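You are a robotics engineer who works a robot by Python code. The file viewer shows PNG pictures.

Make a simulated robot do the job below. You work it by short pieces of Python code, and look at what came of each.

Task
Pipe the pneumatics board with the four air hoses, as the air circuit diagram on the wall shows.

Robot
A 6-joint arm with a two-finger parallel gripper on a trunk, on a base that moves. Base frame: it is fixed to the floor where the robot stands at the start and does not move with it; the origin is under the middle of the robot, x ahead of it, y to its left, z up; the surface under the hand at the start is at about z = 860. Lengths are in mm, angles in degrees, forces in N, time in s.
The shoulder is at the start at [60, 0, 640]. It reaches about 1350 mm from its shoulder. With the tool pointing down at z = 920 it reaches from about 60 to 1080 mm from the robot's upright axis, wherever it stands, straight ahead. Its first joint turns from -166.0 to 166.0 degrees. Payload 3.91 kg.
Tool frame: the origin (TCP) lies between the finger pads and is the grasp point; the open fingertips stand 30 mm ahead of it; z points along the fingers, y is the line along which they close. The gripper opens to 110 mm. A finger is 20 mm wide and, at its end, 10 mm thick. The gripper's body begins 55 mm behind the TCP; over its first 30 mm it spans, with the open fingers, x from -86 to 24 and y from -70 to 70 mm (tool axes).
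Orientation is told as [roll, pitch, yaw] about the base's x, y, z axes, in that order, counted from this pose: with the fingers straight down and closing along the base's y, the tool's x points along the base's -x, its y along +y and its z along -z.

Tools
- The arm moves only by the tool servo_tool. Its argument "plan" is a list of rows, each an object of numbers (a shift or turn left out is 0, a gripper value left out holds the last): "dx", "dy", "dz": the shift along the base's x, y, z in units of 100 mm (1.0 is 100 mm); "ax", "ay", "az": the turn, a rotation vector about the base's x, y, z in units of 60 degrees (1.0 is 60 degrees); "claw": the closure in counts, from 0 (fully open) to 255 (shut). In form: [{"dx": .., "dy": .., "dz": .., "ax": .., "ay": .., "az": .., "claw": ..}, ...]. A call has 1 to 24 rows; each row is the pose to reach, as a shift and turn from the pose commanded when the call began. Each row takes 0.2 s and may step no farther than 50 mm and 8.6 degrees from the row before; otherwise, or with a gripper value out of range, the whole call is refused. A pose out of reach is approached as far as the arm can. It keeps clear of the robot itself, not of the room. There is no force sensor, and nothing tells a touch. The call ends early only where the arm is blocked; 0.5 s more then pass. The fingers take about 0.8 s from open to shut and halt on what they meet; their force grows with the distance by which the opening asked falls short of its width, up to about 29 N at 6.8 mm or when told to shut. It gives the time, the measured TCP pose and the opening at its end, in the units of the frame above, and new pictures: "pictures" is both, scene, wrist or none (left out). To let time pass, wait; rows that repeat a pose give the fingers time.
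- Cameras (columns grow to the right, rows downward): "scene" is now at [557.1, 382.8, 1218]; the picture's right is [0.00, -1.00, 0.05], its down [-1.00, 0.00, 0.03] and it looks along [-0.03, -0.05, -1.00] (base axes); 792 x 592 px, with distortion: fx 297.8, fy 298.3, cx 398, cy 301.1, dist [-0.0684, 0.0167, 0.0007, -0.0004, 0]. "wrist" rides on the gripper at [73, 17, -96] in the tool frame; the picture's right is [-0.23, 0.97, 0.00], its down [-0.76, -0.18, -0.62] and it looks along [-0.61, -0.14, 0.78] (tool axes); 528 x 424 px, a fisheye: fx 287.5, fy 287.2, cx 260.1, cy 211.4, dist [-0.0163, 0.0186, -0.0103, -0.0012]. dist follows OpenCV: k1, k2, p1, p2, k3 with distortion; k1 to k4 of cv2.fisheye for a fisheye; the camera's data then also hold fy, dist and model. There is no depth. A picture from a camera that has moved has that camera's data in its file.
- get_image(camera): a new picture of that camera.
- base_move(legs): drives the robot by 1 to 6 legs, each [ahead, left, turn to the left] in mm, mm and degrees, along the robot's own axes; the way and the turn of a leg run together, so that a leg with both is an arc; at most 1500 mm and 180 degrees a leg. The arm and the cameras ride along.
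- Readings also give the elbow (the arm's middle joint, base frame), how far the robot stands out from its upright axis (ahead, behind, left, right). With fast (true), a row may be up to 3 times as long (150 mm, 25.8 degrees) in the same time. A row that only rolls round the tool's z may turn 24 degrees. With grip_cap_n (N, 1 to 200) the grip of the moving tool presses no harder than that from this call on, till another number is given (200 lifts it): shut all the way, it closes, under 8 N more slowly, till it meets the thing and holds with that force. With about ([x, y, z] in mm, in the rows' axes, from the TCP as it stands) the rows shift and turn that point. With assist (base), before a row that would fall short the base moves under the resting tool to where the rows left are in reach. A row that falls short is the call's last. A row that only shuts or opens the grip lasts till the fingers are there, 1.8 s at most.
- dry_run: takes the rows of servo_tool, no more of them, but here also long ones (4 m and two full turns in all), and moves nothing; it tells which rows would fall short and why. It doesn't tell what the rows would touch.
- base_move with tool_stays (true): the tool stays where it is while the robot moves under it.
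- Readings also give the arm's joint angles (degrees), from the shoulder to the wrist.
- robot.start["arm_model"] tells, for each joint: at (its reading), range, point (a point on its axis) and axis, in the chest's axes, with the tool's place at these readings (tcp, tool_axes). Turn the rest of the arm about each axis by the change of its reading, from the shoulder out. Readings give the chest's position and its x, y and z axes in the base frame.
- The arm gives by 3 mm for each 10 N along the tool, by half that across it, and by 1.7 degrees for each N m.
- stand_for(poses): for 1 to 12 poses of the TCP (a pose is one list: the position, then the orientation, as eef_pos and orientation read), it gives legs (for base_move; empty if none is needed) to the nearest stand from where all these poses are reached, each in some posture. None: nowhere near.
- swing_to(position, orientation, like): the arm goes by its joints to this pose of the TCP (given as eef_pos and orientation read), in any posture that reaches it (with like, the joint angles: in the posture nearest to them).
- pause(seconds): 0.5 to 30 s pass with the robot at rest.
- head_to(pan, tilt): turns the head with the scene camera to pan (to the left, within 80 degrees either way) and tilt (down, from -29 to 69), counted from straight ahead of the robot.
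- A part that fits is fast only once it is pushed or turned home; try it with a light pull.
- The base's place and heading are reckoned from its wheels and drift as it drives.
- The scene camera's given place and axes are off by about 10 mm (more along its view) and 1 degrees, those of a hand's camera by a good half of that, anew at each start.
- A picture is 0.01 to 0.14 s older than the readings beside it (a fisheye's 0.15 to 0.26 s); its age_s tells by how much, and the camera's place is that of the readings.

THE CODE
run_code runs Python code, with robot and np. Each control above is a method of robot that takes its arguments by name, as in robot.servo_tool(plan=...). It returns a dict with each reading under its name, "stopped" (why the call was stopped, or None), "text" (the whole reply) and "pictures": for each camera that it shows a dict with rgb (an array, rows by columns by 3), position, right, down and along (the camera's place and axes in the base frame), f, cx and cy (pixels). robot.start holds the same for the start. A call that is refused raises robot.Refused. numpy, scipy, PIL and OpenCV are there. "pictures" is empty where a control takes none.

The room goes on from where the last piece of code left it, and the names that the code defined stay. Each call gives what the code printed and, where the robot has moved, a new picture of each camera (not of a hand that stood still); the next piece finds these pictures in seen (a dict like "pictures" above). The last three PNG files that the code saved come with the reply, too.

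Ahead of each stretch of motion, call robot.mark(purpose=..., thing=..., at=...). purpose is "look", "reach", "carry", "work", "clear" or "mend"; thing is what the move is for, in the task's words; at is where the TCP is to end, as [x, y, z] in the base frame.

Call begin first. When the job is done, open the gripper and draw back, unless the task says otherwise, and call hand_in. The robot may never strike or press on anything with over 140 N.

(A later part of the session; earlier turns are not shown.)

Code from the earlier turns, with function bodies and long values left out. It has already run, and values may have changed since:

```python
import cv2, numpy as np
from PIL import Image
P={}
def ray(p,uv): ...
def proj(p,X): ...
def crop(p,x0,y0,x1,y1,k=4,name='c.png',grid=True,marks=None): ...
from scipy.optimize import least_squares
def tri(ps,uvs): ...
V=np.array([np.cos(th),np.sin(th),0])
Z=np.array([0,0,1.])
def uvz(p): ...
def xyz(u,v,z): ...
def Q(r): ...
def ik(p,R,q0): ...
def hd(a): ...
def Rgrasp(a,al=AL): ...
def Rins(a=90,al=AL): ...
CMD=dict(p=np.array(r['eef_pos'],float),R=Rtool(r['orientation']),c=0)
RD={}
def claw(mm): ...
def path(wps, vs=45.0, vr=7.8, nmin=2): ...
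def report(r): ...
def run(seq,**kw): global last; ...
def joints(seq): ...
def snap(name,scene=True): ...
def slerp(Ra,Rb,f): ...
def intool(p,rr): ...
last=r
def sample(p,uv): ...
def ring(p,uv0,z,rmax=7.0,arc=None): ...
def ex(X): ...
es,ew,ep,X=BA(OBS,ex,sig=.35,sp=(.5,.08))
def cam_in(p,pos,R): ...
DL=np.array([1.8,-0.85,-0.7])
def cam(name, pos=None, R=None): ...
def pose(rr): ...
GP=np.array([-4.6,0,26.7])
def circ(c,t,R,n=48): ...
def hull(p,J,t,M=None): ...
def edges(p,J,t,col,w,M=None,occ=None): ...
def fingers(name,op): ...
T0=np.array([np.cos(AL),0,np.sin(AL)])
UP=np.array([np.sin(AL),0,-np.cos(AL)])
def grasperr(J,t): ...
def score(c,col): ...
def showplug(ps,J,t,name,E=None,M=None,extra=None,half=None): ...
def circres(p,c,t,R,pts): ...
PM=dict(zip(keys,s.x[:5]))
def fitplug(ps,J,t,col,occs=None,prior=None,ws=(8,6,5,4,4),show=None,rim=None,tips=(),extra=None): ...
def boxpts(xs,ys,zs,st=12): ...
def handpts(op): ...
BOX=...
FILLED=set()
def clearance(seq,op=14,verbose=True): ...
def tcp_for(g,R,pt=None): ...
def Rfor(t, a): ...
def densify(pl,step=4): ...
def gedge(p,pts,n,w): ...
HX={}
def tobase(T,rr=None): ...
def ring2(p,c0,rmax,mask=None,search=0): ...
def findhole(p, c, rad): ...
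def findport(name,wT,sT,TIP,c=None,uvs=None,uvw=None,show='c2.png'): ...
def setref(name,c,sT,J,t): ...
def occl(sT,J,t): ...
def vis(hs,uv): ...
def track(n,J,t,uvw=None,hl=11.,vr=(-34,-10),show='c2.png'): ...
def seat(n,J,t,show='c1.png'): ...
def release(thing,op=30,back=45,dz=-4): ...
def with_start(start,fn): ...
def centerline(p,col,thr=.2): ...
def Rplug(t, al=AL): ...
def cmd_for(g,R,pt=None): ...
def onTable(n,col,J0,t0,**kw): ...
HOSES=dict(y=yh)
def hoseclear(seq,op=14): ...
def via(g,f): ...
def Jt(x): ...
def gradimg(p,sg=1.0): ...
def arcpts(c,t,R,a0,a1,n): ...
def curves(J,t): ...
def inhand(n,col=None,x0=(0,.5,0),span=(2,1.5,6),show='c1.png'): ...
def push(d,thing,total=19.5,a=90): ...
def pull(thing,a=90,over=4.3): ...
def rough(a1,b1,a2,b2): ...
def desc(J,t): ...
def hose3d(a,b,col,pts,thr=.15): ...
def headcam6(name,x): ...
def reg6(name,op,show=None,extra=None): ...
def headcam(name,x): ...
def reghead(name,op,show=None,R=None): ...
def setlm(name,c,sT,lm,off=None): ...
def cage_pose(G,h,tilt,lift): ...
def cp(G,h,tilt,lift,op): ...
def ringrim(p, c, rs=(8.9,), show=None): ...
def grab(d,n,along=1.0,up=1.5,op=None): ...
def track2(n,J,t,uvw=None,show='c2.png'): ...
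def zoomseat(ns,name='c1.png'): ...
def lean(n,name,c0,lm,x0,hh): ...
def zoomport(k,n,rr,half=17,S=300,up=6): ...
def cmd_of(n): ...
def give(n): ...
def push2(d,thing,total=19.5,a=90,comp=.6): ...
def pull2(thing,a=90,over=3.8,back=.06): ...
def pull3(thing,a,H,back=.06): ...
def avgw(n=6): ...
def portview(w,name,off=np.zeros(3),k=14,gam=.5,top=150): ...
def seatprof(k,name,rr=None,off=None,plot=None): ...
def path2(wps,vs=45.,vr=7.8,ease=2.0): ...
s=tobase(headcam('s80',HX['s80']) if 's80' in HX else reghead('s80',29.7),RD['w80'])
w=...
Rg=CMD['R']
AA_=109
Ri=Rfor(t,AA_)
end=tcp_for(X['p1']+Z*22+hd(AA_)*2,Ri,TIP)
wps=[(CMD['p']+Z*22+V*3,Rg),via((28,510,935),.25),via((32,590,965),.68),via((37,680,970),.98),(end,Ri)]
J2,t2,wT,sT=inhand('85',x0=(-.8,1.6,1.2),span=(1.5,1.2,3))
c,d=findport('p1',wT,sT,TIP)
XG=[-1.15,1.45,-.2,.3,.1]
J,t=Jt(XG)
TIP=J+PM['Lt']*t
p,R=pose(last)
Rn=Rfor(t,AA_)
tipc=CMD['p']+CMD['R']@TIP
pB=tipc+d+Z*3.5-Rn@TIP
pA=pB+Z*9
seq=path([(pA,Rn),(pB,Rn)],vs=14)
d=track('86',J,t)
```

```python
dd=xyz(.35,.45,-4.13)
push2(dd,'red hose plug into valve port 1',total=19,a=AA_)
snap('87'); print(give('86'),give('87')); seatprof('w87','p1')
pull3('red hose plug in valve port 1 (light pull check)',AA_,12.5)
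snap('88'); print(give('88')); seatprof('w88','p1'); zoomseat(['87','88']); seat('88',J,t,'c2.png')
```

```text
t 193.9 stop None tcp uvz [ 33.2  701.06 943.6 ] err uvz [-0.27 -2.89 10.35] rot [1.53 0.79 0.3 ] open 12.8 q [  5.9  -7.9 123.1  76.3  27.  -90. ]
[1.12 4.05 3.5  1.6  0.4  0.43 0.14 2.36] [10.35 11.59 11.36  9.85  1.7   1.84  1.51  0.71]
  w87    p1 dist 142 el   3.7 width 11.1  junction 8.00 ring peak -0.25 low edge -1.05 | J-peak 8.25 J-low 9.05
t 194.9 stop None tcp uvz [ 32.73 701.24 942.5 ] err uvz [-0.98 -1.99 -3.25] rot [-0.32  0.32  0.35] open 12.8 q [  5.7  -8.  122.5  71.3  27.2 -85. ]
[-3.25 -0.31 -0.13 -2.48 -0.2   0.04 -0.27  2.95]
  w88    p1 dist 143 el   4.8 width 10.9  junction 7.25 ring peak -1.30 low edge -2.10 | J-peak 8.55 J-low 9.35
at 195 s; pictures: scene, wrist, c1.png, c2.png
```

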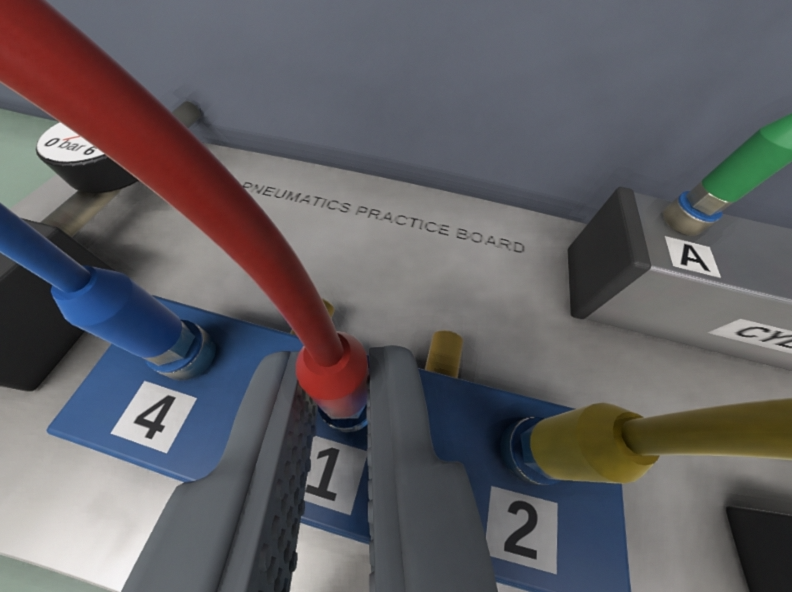

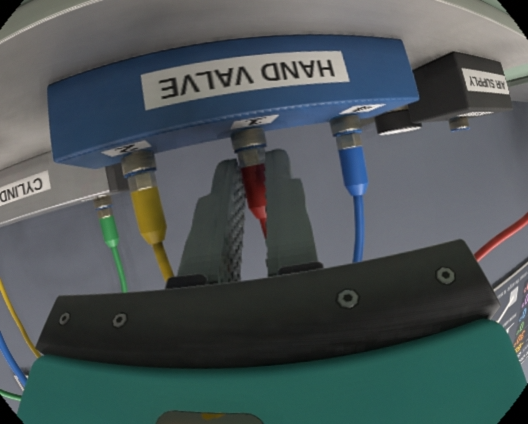

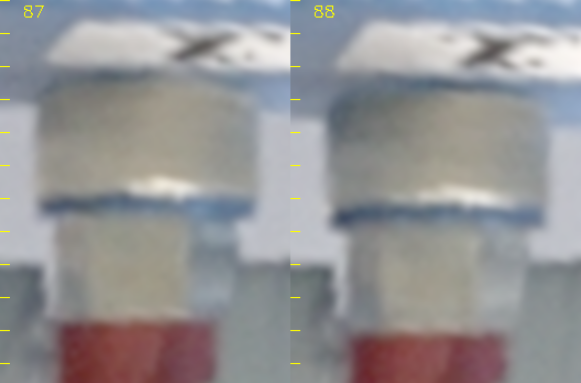

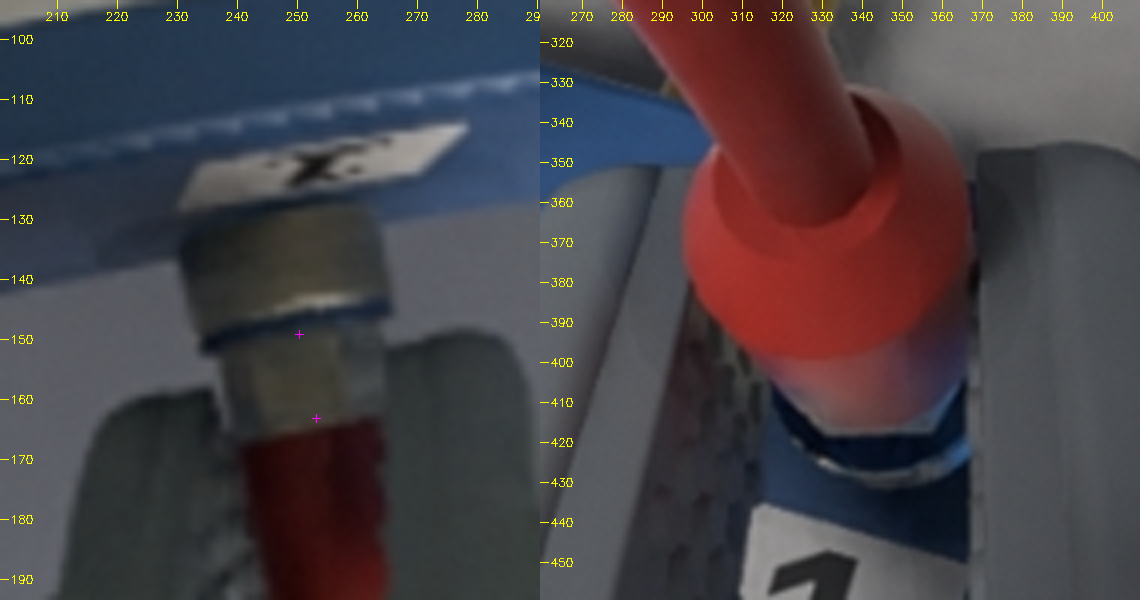

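```python
FILLED.add('p1')
P['w88a']=avgw(8)
for n in ['p1','p2','p4','A']: seatprof('w88a',n)
w=tobase(cam('w88a'))
Image.fromarray(np.hstack([portview(w,n,-2*Z-2*V,k=11) for n in ['p2','p1','p4','A']])).save('c1.png')
for k,uvs in (('w88',[(478,257),(527,216)]),('w85',[(455,237),(490,190),(527,143)])):
    w=tobase(cam(k),RD[k]); print(uvz(w['position']))
    for uv in uvs:
        r=ray(w,uv)[0]; print(k,uv,[np.round(uvz(w['position']+r*dd_)).tolist() for dd_ in (150,180,210,240)])
crop(P['w88a'],440,190,528,290,8,'c2.png')
```

```text
w88a    p1 dist 143 el   4.8 width 10.9  junction 7.25 ring peak -1.30 low edge -2.15 | J-peak 8.55 J-low 9.40
 w88a    p2 dist 143 el   4.8 width 13.2  junction 6.90 ring peak -1.20 low edge -2.00 | J-peak 8.10 J-low 8.90
 w88a    p4 dist 163 el   4.2 width 13.4  junction 7.10 ring peak -1.30 low edge -2.25 | J-peak 8.40 J-low 9.35
 w88a     A dist 260 el   0.2 width 13.6  junction 7.95 ring peak -1.15 low edge -2.55 | J-peak 9.10 J-low 10.50
[ 53.81 584.08 928.37]
w88 (478, 257) [[-60.0, 665.0, 983.0], [-83.0, 681.0, 995.0], [-106.0, 697.0, 1006.0], [-128.0, 713.0, 1017.0]]
w88 (527, 216) [[-78.0, 645.0, 966.0], [-104.0, 657.0, 973.0], [-131.0, 670.0, 981.0], [-157.0, 682.0, 988.0]]
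[ 51.75 587.83 961.22]
w85 (455, 237) [[-57.0, 680.0, 1009.0], [-79.0, 698.0, 1018.0], [-101.0, 716.0, 1028.0], [-122.0, 735.0, 1037.0]]
w85 (490, 190) [[-73.0, 667.0, 988.0], [-98.0, 683.0, 993.0], [-123.0, 699.0, 998.0], [-148.0, 714.0, 1004.0]]
w85 (527, 143) [[-85.0, 649.0, 967.0], [-113.0, 661.0, 969.0], [-140.0, 673.0, 970.0], [-167.0, 685.0, 971.0]]
at 195 s; pictures: c1.png, c2.png
```

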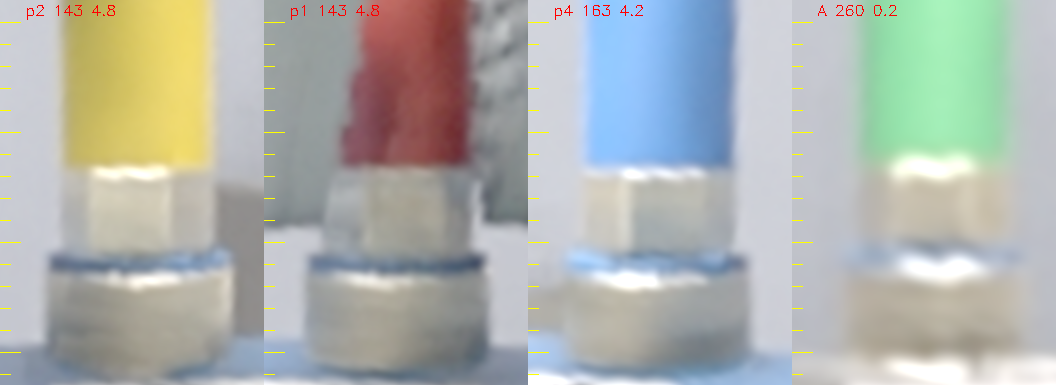

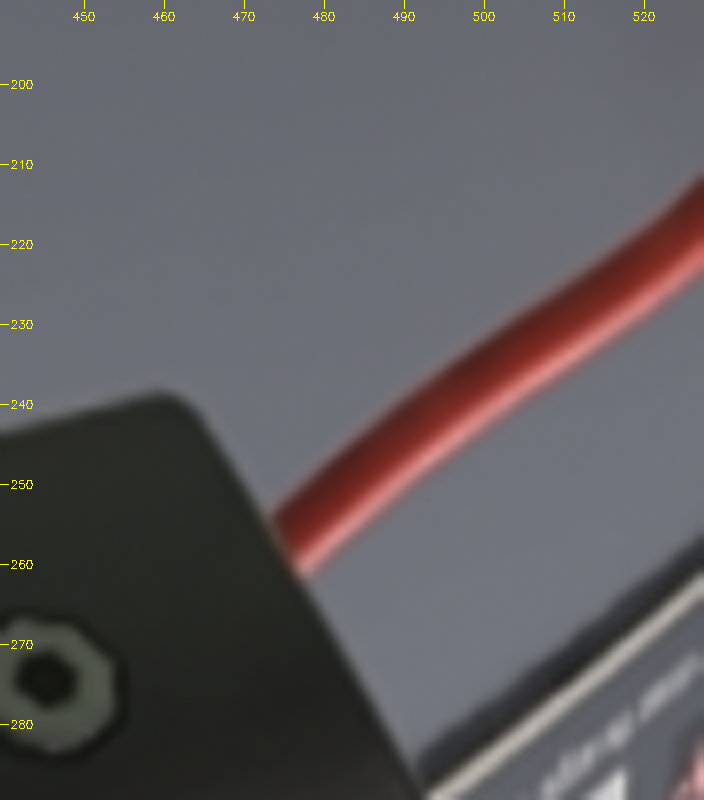

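```python
HOSES['r']=np.array([xyz(*a) for a in [(25,726,953),(18,726,985),(-20,718,1010),(-83,681,995),(-104,657,973),(-170,603,915),(-225,563,882),(-255,543,872)]])
p1=CMD['p']; R_=CMD['R']; pn=p1-Z*4.5+hd(AA_)*.3
pre=[(pn,R_,255.),(pn,R_,255.),(pn,R_,claw(26)),(pn,R_,claw(26))]
w1=(pn-R_[:,2]*55,R_,claw(28))
Ri=R_; Rg=Rgrasp(213,np.radians(30))
wl=(tcp_for(xyz(-258,540,965),Rg),Rg,claw(32))
seq=pre+with_start(pre[-1],lambda:path2([w1,via((-30,590,1005),.5)+(claw(32),),wl]))
q=joints(seq); clearance(seq,28); hoseclear(seq,28); print(q.round()); print(np.round([uvz(s_[0]) for s_ in seq]))
for a in (55,65,75):
    Ri_=Rins(a,np.radians(30)); pi_=X['OUT']+Z*20-Ri_@(GP+DL); print(' ins',a,ik(pi_,Ri_,q[-1]).round()); clearance([(pi_,Ri_,0)]); hoseclear([(pi_,Ri_,0)])
```

```text
rows 22 qmin [-22. -16. 104.  11.  26. -86.] qmax [  8.  -2. 124.  72.  87.  71.] max step [ 3.  4.  2. 16.  6. 21.]
clear: finger-portp1 2@0, finger-portp2 6@0, finger-valve 9@0, finger-portp4 23@0, wcam-table 35@0, finger-board 43@0, body-portp2 45@0, body-valve 46@0
hoses: head-y 13@0, finger-y 17@0, finger-r 18@4, head-r 20@0, head-b 22@0, finger-b 37@0
[[  5.  -8. 123.  72.  26. -86.]
 [  5.  -8. 123.  72.  26. -86.]
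 [  5.  -8. 123.  72.  26. -86.]
 [  5.  -8. 123.  72.  26. -86.]
 [  6.  -9. 123.  70.  27. -84.]
 [  8. -13. 124.  66.  30. -80.]
 [  6. -15. 123.  50.  31. -59.]
 [  5. -16. 121.  36.  34. -40.]
 [  3. -16. 119.  26.  39. -24.]
 [  1. -16. 116.  20.  44. -12.]
 [ -1. -16. 114.  15.  50.  -2.]
 [ -3. -15. 112.  12.  56.   7.]
 [ -4. -14. 110.  11.  62.  14.]
 [ -6. -14. 109.  11.  68.  21.]
 [ -7. -13. 108.  11.  72.  28.]
 [-10. -11. 107.  12.  77.  36.]
 [-12. -10. 106.  14.  80.  43.]
 [-15.  -8. 105.  17.  83.  50.]
 [-17.  -6. 105.  20.  85.  57.]
 [-20.  -4. 104.  24.  87.  64.]
 [-22.  -3. 104.  27.  87.  69.]
 [-22.  -2. 104.  29.  87.  71.]]
[[  34.  704.  941.]
 [  34.  704.  941.]
 [  34.  704.  941.]
 [  34.  704.  941.]
 [  40.  690.  950.]
 [  49.  658.  969.]
 [  41.  642.  982.]
 [  33.  629.  993.]
 [  24.  618. 1004.]
 [  14.  609. 1013.]
 [   4.  601. 1020.]
 [  -8.  593. 1025.]
 [ -20.  584. 1028.]
 [ -34.  575. 1029.]
 [ -53.  567. 1027.]
 [ -77.  561. 1025.]
 [-105.  556. 1021.]
 [-136.  552. 1016.]
 [-171.  550. 1009.]
 [-207.  548. 1001.]
 [-238.  547.  992.]
 [-250.  546.  989.]]
 ins 55 [-33.   1. 113. -69.  56.  99.]
clear: finger-portOUT 6@0, finger-supply 17@0, finger-gauge 18@0, wcam-table 47@0, wcam-board 52@0, body-supply 53@0, finger-board 56@0, finger-table 67@0
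hoses: body-r 17@0, finger-r 46@0, wcam-r 49@0, head-r 50@0, head-b 94@0, finger-b 98@0
 ins 65 [-31.  -2. 116. -71.  45.  95.]
clear: finger-portOUT 6@0, finger-supply 17@0, finger-gauge 20@0, wcam-table 47@0, body-supply 53@0, wcam-board 55@0, finger-board 56@0, finger-table 67@0
hoses: body-r 9@0, wcam-r 25@0, finger-r 36@0, head-r 43@0, head-b 85@0, finger-b 98@0
 ins 75 [-28.  -4. 118. -71.  34.  89.]
clear: finger-portOUT 6@0, finger-supply 17@0, finger-gauge 22@0, wcam-table 47@0, body-supply 55@0, finger-board 56@0, wcam-board 61@0, finger-table 67@0
hoses: body-r 4@0, wcam-r 7@0, finger-r 25@0, head-r 35@0, head-b 78@0, finger-b 96@0
at 195 s; pictures: none, as the robot has not moved
```

```python
pre=[(pn,R_,255.),(pn,R_,255.),(pn,R_,claw(23)),(pn,R_,claw(23))]
w1=(pn-R_[:,2]*55,R_,claw(25))
seq=pre+with_start(pre[-1],lambda:path2([w1,via((-30,590,1005),.5)+(claw(32),),wl]))
robot.mark(purpose='clear',thing='red hose plug in valve port 1',at=[float(v) for v in w1[0]])
run(seq[:6])
robot.mark(purpose='reach',thing='free plug of the red hose',at=[float(v) for v in wl[0]])
run(seq[6:]); snap('89')
```

```text
t 197.2 stop None tcp uvz [ 50.09 655.98 970.6 ] err uvz [ 1.1  -2.48  1.61] rot [ 0.24 -0.1  -0.04] open 24.5 q [  8.6 -13.1 124.1  66.2  30.3 -80.6]
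t 201.0 stop None tcp uvz [-249.01  545.18  992.4 ] err uvz [ 0.58 -1.29  3.48] rot [ 0.18 -0.12  0.19] open 31.6 q [-22.1  -2.6 104.   28.6  87.6  70.5]
at 201 s; pictures: scene, wrist
```

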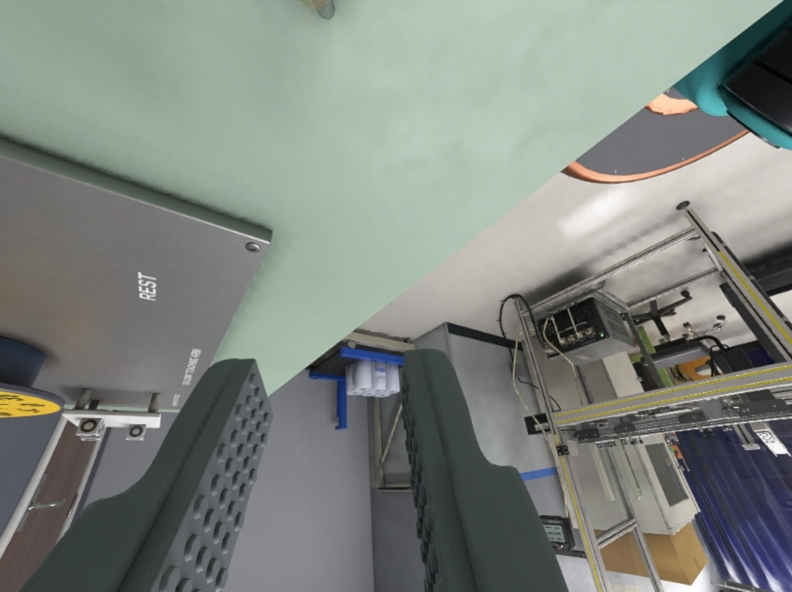

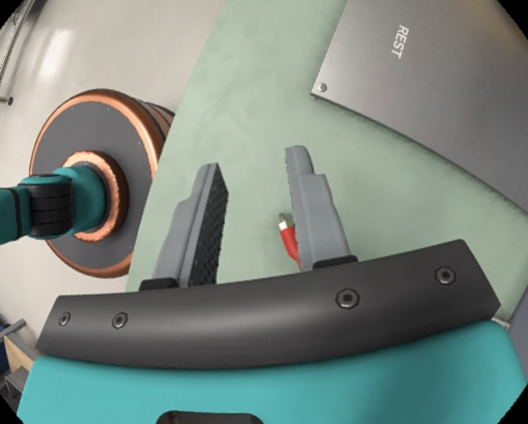

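```python
sT=reghead('s89',last['opening']); wT=cam('w89'); s,w=tobase(sT),tobase(wT)
Image.fromarray(np.hstack([crop(w,255,195,325,280,7,None),crop(s,290,0,360,85,7,None)])).save('c1.png')
tp=tri([w,s],[(280,213),(329,17)]); print(uvz(tp),proj(w,tp),proj(s,tp))
```

```text
head s89 [ 0.92 -2.18  0.35 -0.05] pred [ 0.92 -2.02  0.53] n 89 med 0.26
[-228.93  557.75  863.84] [280.17 213.03] [329.48  17.23]
at 201 s; pictures: c1.png
```

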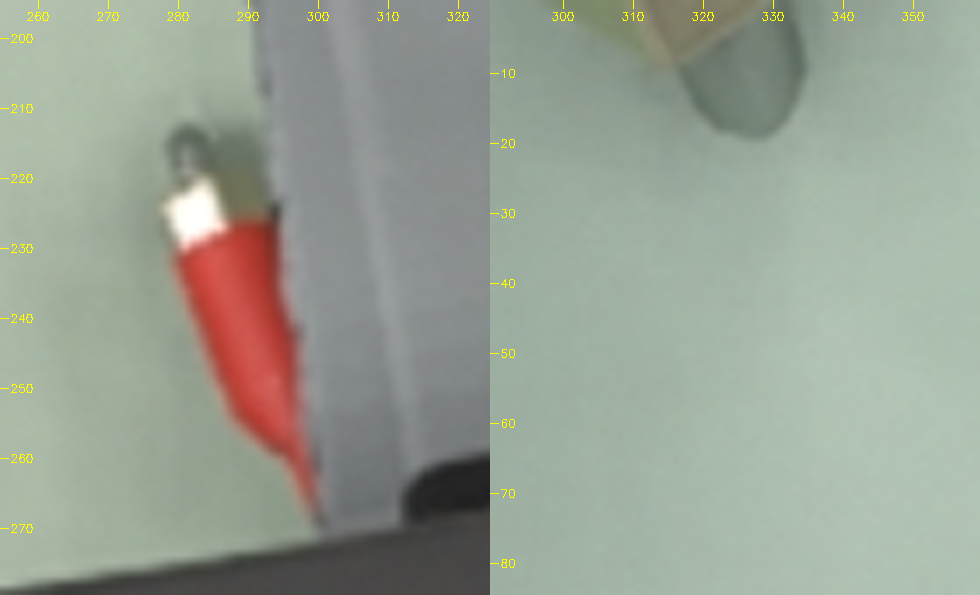

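```python
def f_(x):
    tt=hd(x[3])*np.cos(np.radians(x[4]))-Z*np.sin(np.radians(x[4])); tp=x[:3]
    c0=tp-2.6*tt
    return np.r_[proj(w,c0)-(281.7,215.3),(proj(s,c0)-(325.5,9.5))/2,proj(w,tp-PM['Lt']*tt)-(286.6,228.6),(proj(w,tp-(PM['Lt']+PM['Lb'])*tt)-(294.5,251.5))/1.5,(proj(w,tp-(PM['Lt']+PM['Lk'])*tt)-(297.5,259.5))/1.5]
for s0 in (5,25):
    o=least_squares(f_,np.r_[tp,220,s0]); print(uvz(o.x[:3]),o.x[3:],o.fun.round(1))
tb=hd(o.x[3])*np.cos(np.radians(o.x[4]))-Z*np.sin(np.radians(o.x[4])); Jb=o.x[:3]-PM['Lt']*tb; desc(Jb,tb)
for al in (30,26):
    Rg=Rplug(tb,np.radians(al)); pg=Jb-10.5*tb-Rg@(GP+DL); print(al,ik(pg,Rg,Q(last)).round()); clearance([(pg,Rg,0)],24)
print(BOX)
```

```text
[-229.52  557.94  862.37] [225.35  30.44] [-0.1 -0.5  0.1  0.1  0.4  1.1  0.1  0.  -0.4 -0.9]
[-229.52  557.94  862.37] [225.35  30.44] [-0.1 -0.5  0.1  0.1  0.4  1.1  0.1  0.  -0.4 -0.9]
J [-219.12  568.47  871.07] grasp [-212.76  574.91  876.39] heading 225.3 pitch -30.4
30 [-28.  -2. 110.  -1.  72.  68.]
clear: finger-table 11@0, head-supply 35@0, head-board 56@0, finger-board 58@0, head-table 67@0, head-portOUT 72@0, body-board 92@0, body-supply 93@0
26 [-30.  -3. 111.  -5.  70.  71.]
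clear: finger-table 10@0, head-supply 41@0, finger-board 58@0, head-board 62@0, head-table 73@0, head-portOUT 79@0, body-table 94@0, body-board 96@0
{'table': ((-900, 500), (438, 900), (700, 862)), 'board': ((-213, 470), (651, 872), (800, 873)), 'supply': ((-181, -107), (684, 750), (800, 912)), 'gauge': ((-170, -118), (750, 872), (800, 913)), 'valve': ((-55, 107), (688, 738), (800, 907)), 'throttle': ((180, 300), (686, 729), (800, 900)), 'cyl': ((116, 380), (802, 845), (800, 918)), 'clamp': ((378, 422), (688, 736), (800, 908)), 'wall': ((-900, 900), (878, 999), (0, 2000)), 'frame': ((-145, 395), (872, 999), (1115, 1500))}
at 201 s; pictures: none, as the robot has not moved
```

```python
te=hd(225)*np.cos(np.radians(27))-Z*np.sin(np.radians(27))
Rg=Rplug(te,np.radians(30)); g=Jb-10.5*tb+Z*1
pg=tcp_for(g,Rg)+1.5*V-2*Z; hov=pg+Rg@(24*UP)
seq=path2([(hov,Rg,claw(30))],vs=22,vr=7); joints(seq); clearance(seq,30); print(np.round([uvz(s_[0]) for s_ in seq]))
robot.mark(purpose='reach',thing='free plug of the red hose',at=[float(v) for v in hov])
run(seq); snap('90')
J,t,d=onTable('90','r',Jb,tb,ws=(14,12,10,8,6,5,4))
p,R=pose(last); Jb,tb=p+R@(J+DL),R@t; desc(Jb,tb)
```

```text
rows 6 qmin [-28.  -2. 104.   3.  75.  67.] qmax [-23.  -2. 108.  26.  86.  70.] max step [1. 0. 1. 6. 3. 1.]
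clear: finger-table 31@5, head-supply 49@5, finger-board 68@5, head-board 72@5, head-portOUT 83@5, head-table 83@5, head-gauge 104@5, finger-supply 105@5
[[-247.  548.  983.]
 [-241.  553.  969.]
 [-235.  558.  954.]
 [-229.  563.  939.]
 [-224.  567.  927.]
 [-222.  568.  923.]]
t 202.7 stop None tcp uvz [-222.06  567.91  925.4 ] err uvz [ 0.01 -0.38  2.52] rot [0.14 0.14 0.23] open 30.7 q [-27.9  -2.8 108.5   3.   75.1  67. ]
head s90 [ 1.32 -1.97 -0.04 -0.08] pred [ 1.39 -1.84  0.23] n 90 med 0.23
fit r J [-7.59  0.34 51.61] t [0.787, -0.041, 0.616] n [89, 81] med 0.41
plug from grasp point: along -0.52, y 0.77, up -21.60; yaw -2.4 pitch -8.0
in base: J [-219.64  569.89  874.26] t [-31.42 -34.86 -32.87]
J [-219.64  569.89  874.26] grasp [-213.88  576.28  880.28] heading 228.0 pitch -35.0
at 203 s; pictures: scene, wrist, c1.png
```

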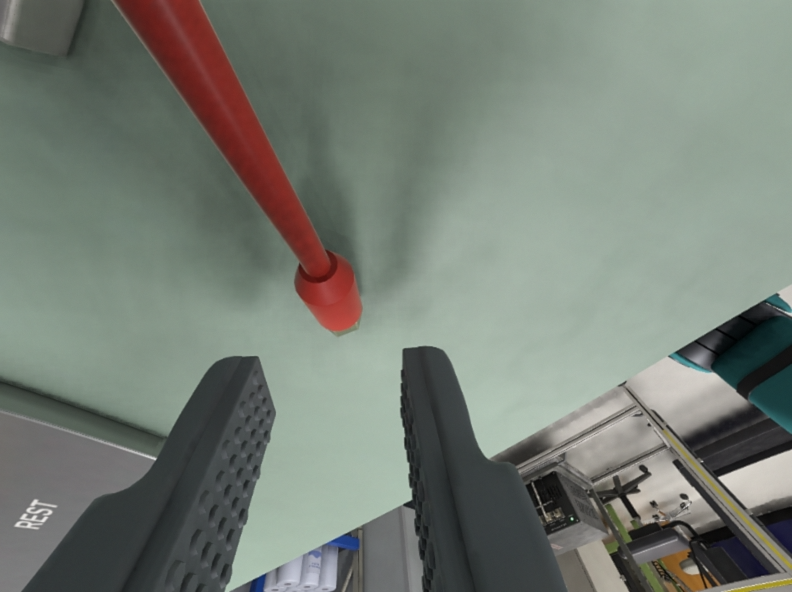

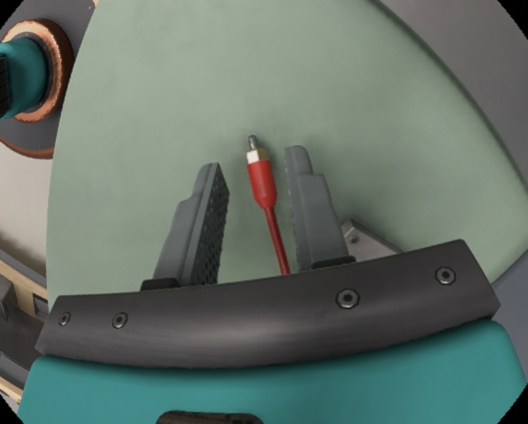

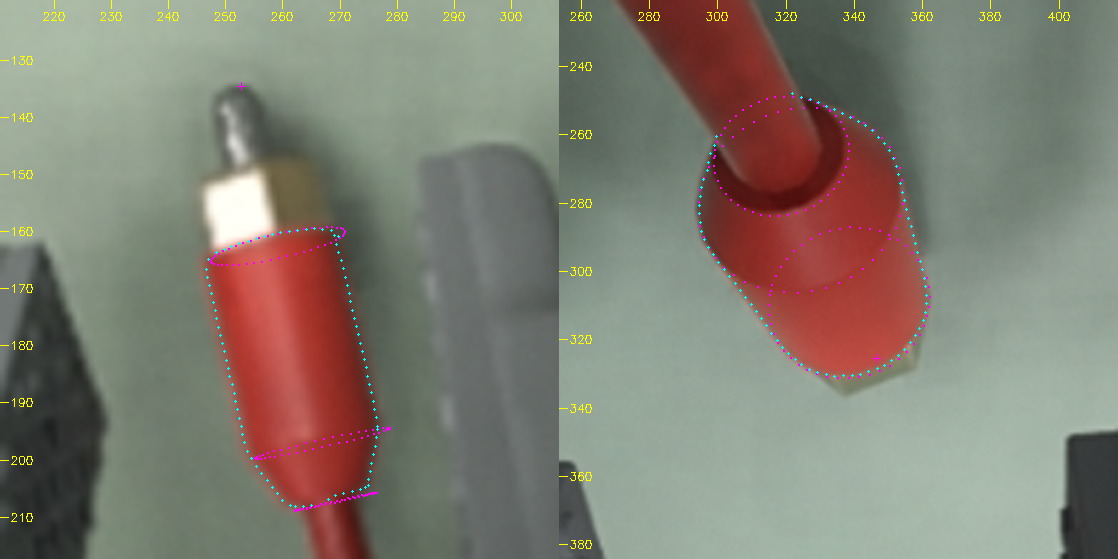

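```python
Ra=CMD['R']; tc=Ra@t
Rn=Rplug(tc,np.radians(30.5))
gpl=CMD['p']+Ra@(J-10.5*t)
pa=gpl-Rn@(GP+1.2*T0+2.5*UP)
seq=path([(pa+Rn@(10*UP),slerp(Ra,Rn,.85),claw(27)),(pa,Rn,claw(22))],vs=9); clearance(seq,22)
robot.mark(purpose='reach',thing='free plug of the red hose',at=[float(v) for v in pa])
run(seq+[(pa,Rn,claw(22)),(pa,Rn,255.),(pa,Rn,255.)]); snap('91')
J,t,wT,sT=inhand('91',x0=(1.2,2.3,0),span=(2.5,1.8,4.5))
```

```text
clear: finger-table 10@3, head-supply 38@3, finger-board 56@3, head-board 61@3, head-table 72@3, head-portOUT 77@3, body-table 93@3, body-board 95@3
t 205.1 stop None tcp uvz [-215.74  573.78  902.9 ] err uvz [ 0.24 -1.4   1.05] rot [-0.2  -0.22  0.22] open 12.7 q [-29.7  -2.9 110.9  -4.6  70.3  68.2]
head s91 [ 1.51 -1.82  0.08  0.13] pred [ 1.48 -1.78  0.11] n 95 med 0.24
in hand: along 1.55 up 1.90 pitch 0.3 y 0.16 yaw -0.4 score 239 tip [21.71 -0.05 39.54]
at 205 s; pictures: scene, wrist, c1.png
```

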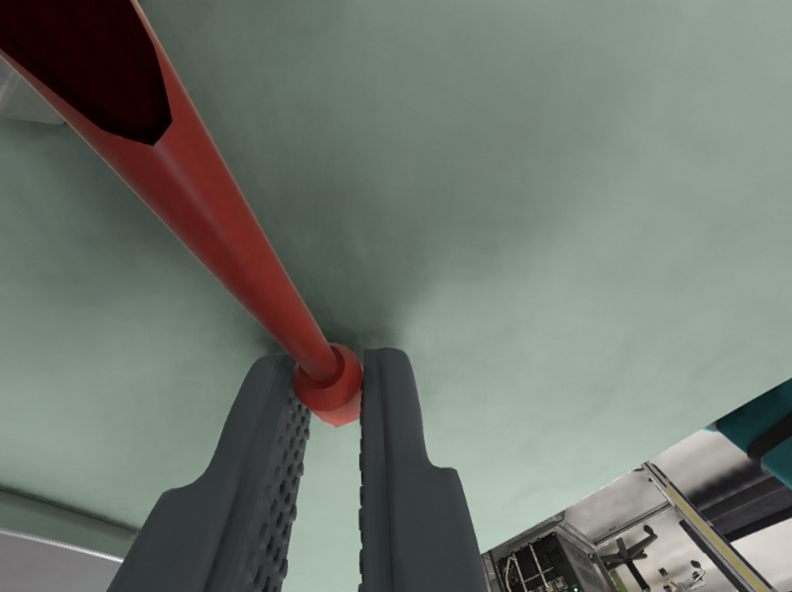

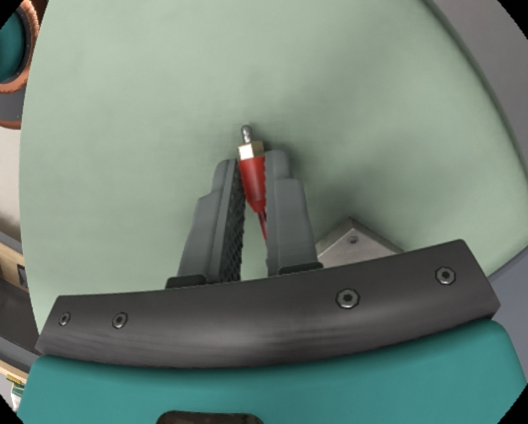

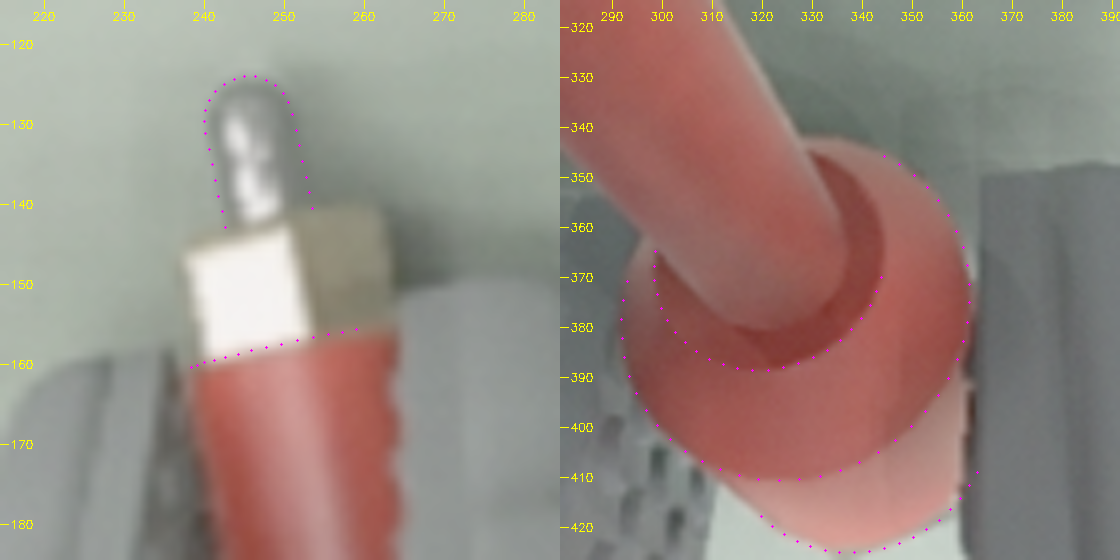

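```python
XG=[1.5,1.9,.1,.16,-.3]; J,t=Jt(XG); TIP=J+PM['Lt']*t; AA_=68
HOSES.pop('r',None)
Rg=CMD['R']; Ri=Rfor(t,AA_); end=tcp_for(X['OUT']+Z*22+hd(AA_)*3,Ri,TIP)
wps=[(CMD['p']+Z*22+hd(48)*5,Rg),via((-200,605,945),.35),via((-178,665,976),.75),via((-153,718,979),.98),(end,Ri)]
seq=path2(wps,vs=22,vr=6.0); q=joints(seq); clearance(seq); hoseclear(seq)
print(np.round([uvz(s_[0]+s_[1]@(TIP+DL)) for s_ in seq]))
robot.mark(purpose='carry',thing='red hose plug to air supply OUT',at=[float(v) for v in end])
run(seq); snap('92')
J2,t2,wT,sT=inhand('92',x0=(1.5,1.9,.8),span=(1.5,1.2,3))
c,d=findport('OUT',wT,sT,TIP)
```

```text
rows 14 qmin [-35.  -7. 108. -68.  43.  68.] qmax [-29.  -3. 114.  -4.  72.  89.] max step [1. 1. 1. 7. 4. 4.]
clear: finger-table 18@0, finger-portOUT 37@13, head-supply 42@0, finger-gauge 48@13, finger-supply 48@13, finger-board 57@0, head-board 70@0, wcam-table 78@13
hoses: head-b 90@13, finger-b 97@13, body-b 105@13, head-y 165@13, body-y 184@13, finger-y 188@13
[[-228.  561.  870.]
 [-225.  565.  887.]
 [-221.  572.  900.]
 [-217.  579.  911.]
 [-213.  587.  920.]
 [-208.  598.  928.]
 [-201.  614.  936.]
 [-194.  632.  943.]
 [-186.  651.  948.]
 [-176.  673.  949.]
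 [-165.  695.  949.]
 [-154.  717.  950.]
 [-146.  732.  947.]
 [-143.  738.  945.]]
t 208.3 stop None tcp uvz [-152.27  716.85  985.3 ] err uvz [-0.29 -0.61  0.29] rot [ 0.   -0.    0.16] open 12.7 q [-29.4  -3.7 113.9 -67.6  42.7  88.5]
head s92 [ 1.39 -1.37 -1.05  0.13] pred [ 1.41 -1.4  -1.05] n 88 med 0.22
in hand: along 1.03 up 2.13 pitch 1.1 y 0.15 yaw -0.2 score 210 tip [21.58  0.06 38.72]
port OUT [-143.97  732.65  922.06] map [-144.27  734.88  923.31] px [231.43  78.72] [357.32 428.98] res [-0.04  0.01] [-0.06 -0.01] 4.3 10.1
port - tip (u,v,z) [ -0.48  -4.42 -23.54]
at 208 s; pictures: scene, wrist, c1.png, c2.png
```

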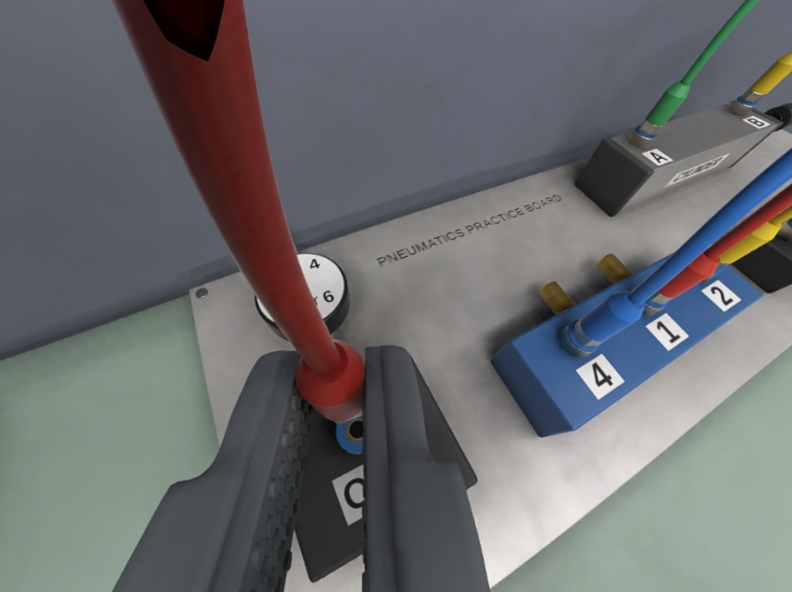

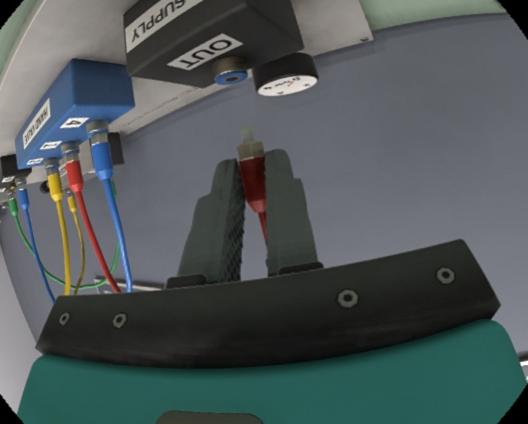

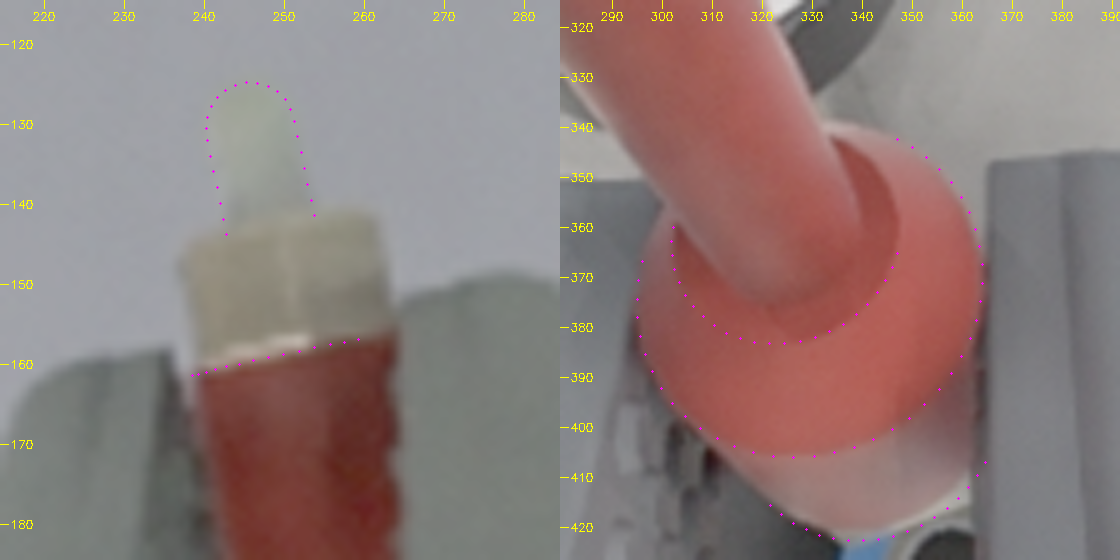

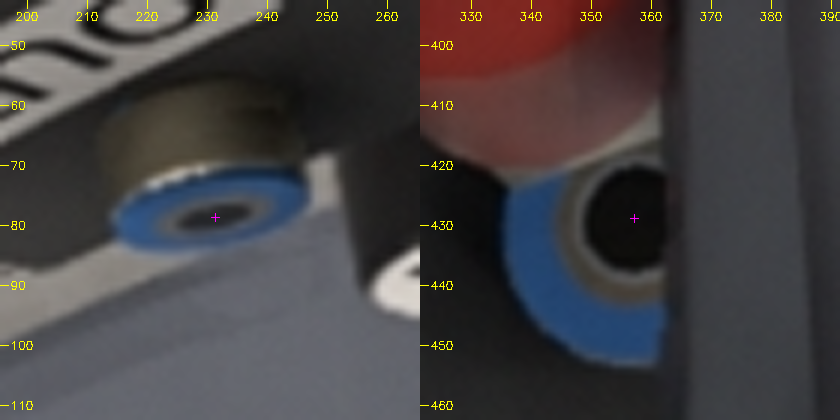

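```python
XG=[1.1,2.05,.1,.15,-.2]; J,t=Jt(XG); TIP=J+PM['Lt']*t
s,w=tobase(sT),tobase(wT); c=tri([w,s],[(230.9,78.7),(357.3,428.9)])
p,R=pose(last); d=c-(p+R@(TIP+DL)); print(uvz(d),'axis',uvz(R@t)*57.3)
setref('OUT',c,sT,J,t)
R_=CMD['R']
seq=path([(CMD['p']+d*[1,1,0]-Z*11,R_),(CMD['p']+d+Z*3.5,R_)],vs=14)
robot.mark(purpose='carry',thing='red hose plug to air supply OUT',at=[float(v) for v in seq[-1][0]])
run(seq); snap('93'); d=track('93',J,t)
```

```text
[ -0.27  -4.33 -24.  ] axis [ -0.09   0.04 -57.3 ]
t 209.3 stop None tcp uvz [-150.15  712.45  966.8 ] err uvz [ 2.1  -0.68  2.3 ] rot [-0.02 -0.05  0.17] open 12.7 q [-29.4  -3.6 115.9 -69.8  42.   91.4]
head s93 [ 1.44 -1.36 -1.    0.08] pred [ 1.41 -1.4  -1.05] n 91 med 0.17
ncc 0.981, label-u mismatch -0.69, port moved in reading [ 0.45 -0.31 -2.41] px [244.75 108.69] 4.3
port - tip (u,v,z) [-1.97 -0.23 -7.91]
at 209 s; pictures: scene, wrist, c2.png
```

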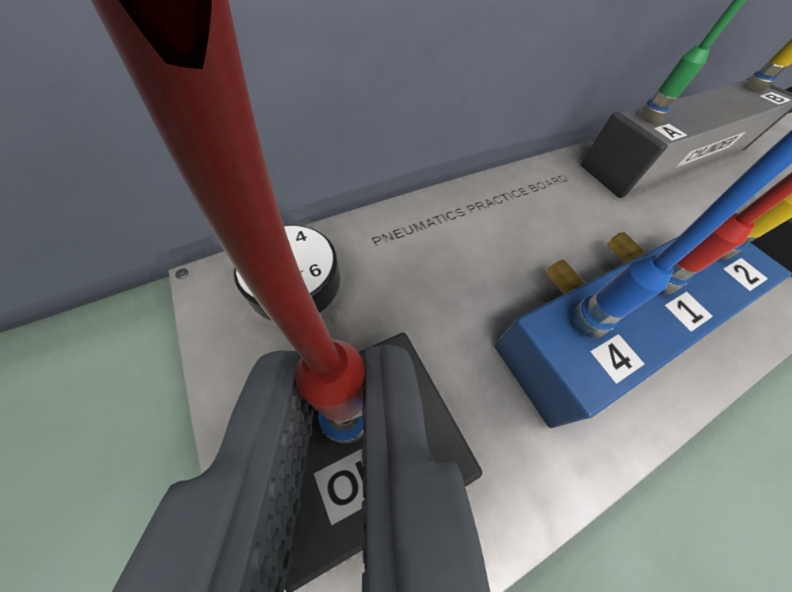

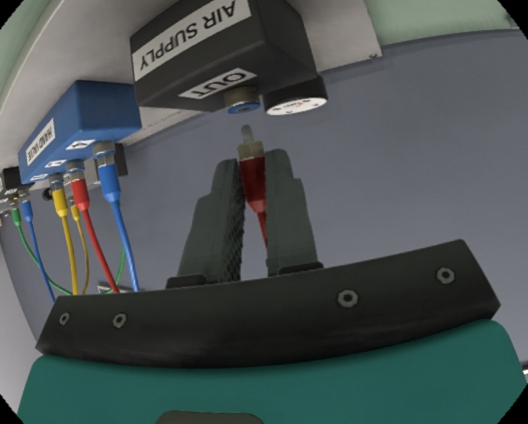

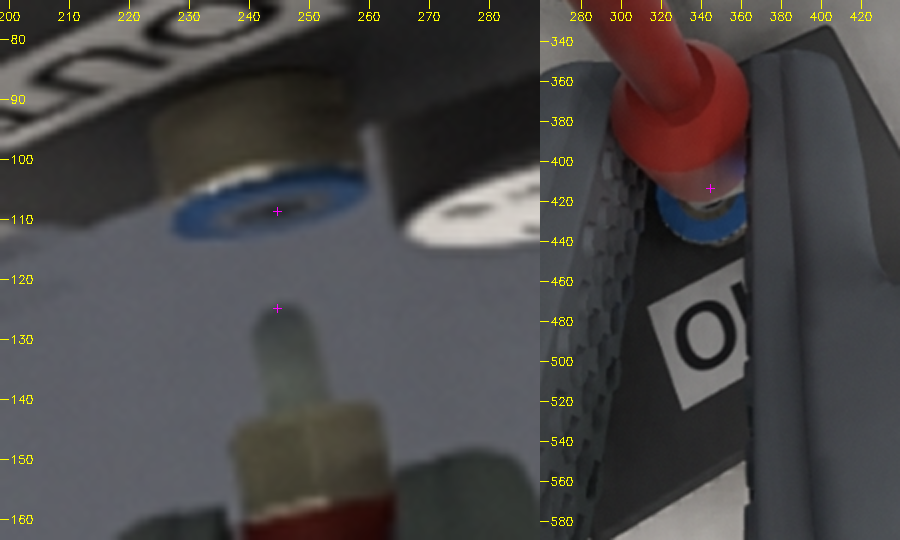

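```python
R_=CMD['R']; dd=xyz(-1.3,-.4,-4.5)
robot.mark(purpose='carry',thing='red hose plug to air supply OUT',at=[float(v) for v in CMD['p']+dd])
run([(CMD['p']+dd*[1,1,.6],R_,255.),(CMD['p']+dd,R_,255.)]); snap('94'); d=track('94',J,t)
```

```text
t 210.1 stop None tcp uvz [-153.3   710.48  962.7 ] err uvz [ 0.25 -2.25  2.7 ] rot [-0.02 -0.05  0.07] open 12.7 q [-29.6  -3.5 116.3 -70.3  42.   92.3]
head s94 [ 1.41 -1.37 -1.01  0.11] pred [ 1.41 -1.41 -1.05] n 88 med 0.22
ncc 0.981, label-u mismatch -1.27, port moved in reading [-0.34 -0.9  -0.73] px [244.56 121.18] 6.9
port - tip (u,v,z) [ 0.36  1.16 -2.14]
at 210 s; pictures: scene, wrist, c2.png
```

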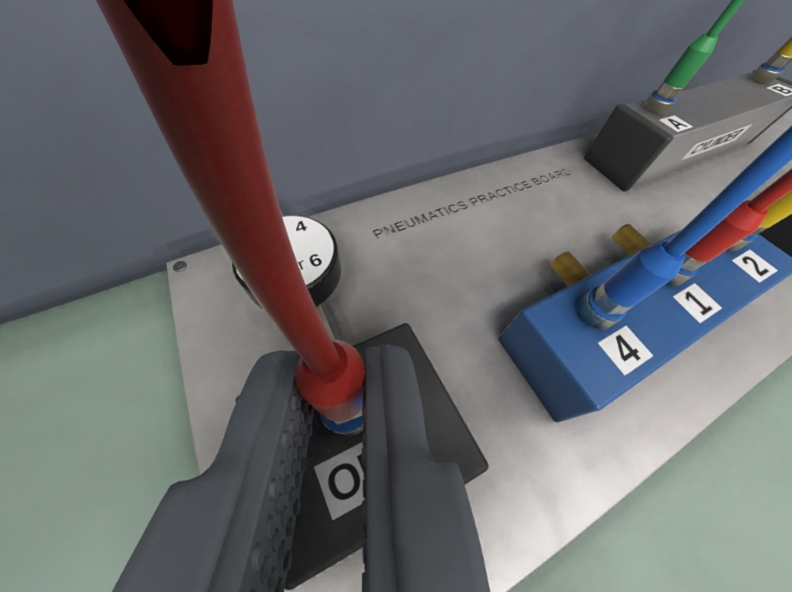

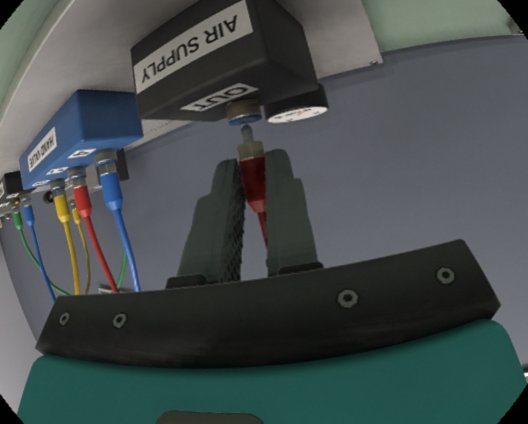

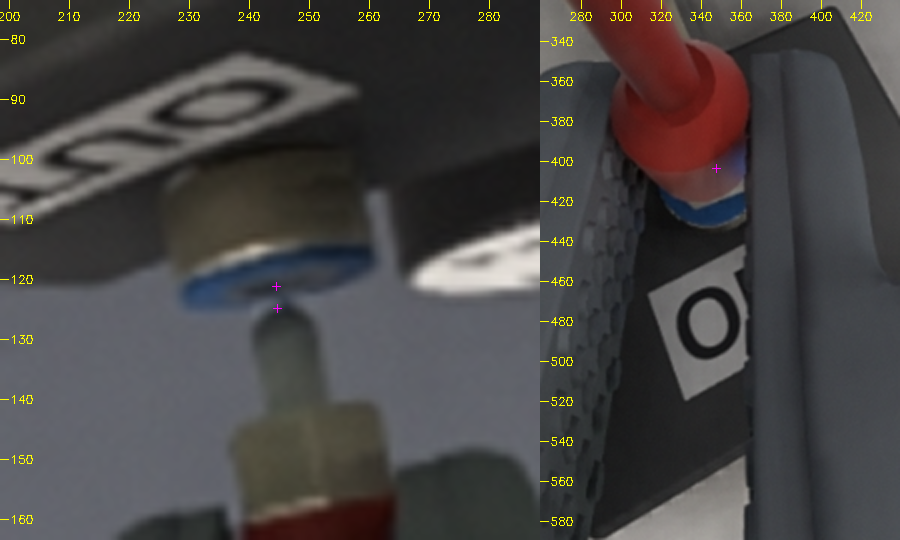

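```python
dd=xyz(.2,.7,-2.5)
push2(dd,'red hose plug into air supply OUT',total=19,a=AA_)
snap('95'); print(give('94'),give('95')); seatprof('w95','OUT')
pull3('red hose plug in air supply OUT (light pull check)',AA_,12.0)
snap('96'); print(give('96')); seatprof('w96','OUT'); zoomseat(['95','96']); seat('96',J,t,'c2.png')
```

```text
t 211.9 stop None tcp uvz [-152.17  710.89  950.2 ] err uvz [ 0.96 -3.1  11.7 ] rot [ 1.28 -0.32  0.11] open 12.7 q [-29.7  -3.  117.5 -73.9  41.3  96.2]
[2.7  3.46 3.58 0.77 0.   0.14 0.06 2.6 ] [11.7  13.98 13.2  12.47  1.3   1.4   1.25  0.78]
  w95   OUT dist 142 el   4.5 width 12.0  junction 6.85 ring peak -1.00 low edge -1.85 | J-peak 7.85 J-low 8.70
t 212.8 stop None tcp uvz [-153.27  712.73  951.5 ] err uvz [ 0.13 -0.59  1.  ] rot [ 0.07 -0.09  0.17] open 12.7 q [-29.6  -3.1 116.9 -71.3  41.6  93.6]
[ 1.    2.92  3.78 -0.15  0.1   0.11 -0.11  2.51]
  w96   OUT dist 142 el   6.0 width 12.1  junction 7.85 ring peak -0.05 low edge -0.90 | J-peak 7.90 J-low 8.75
at 213 s; pictures: scene, wrist, c1.png, c2.png
```

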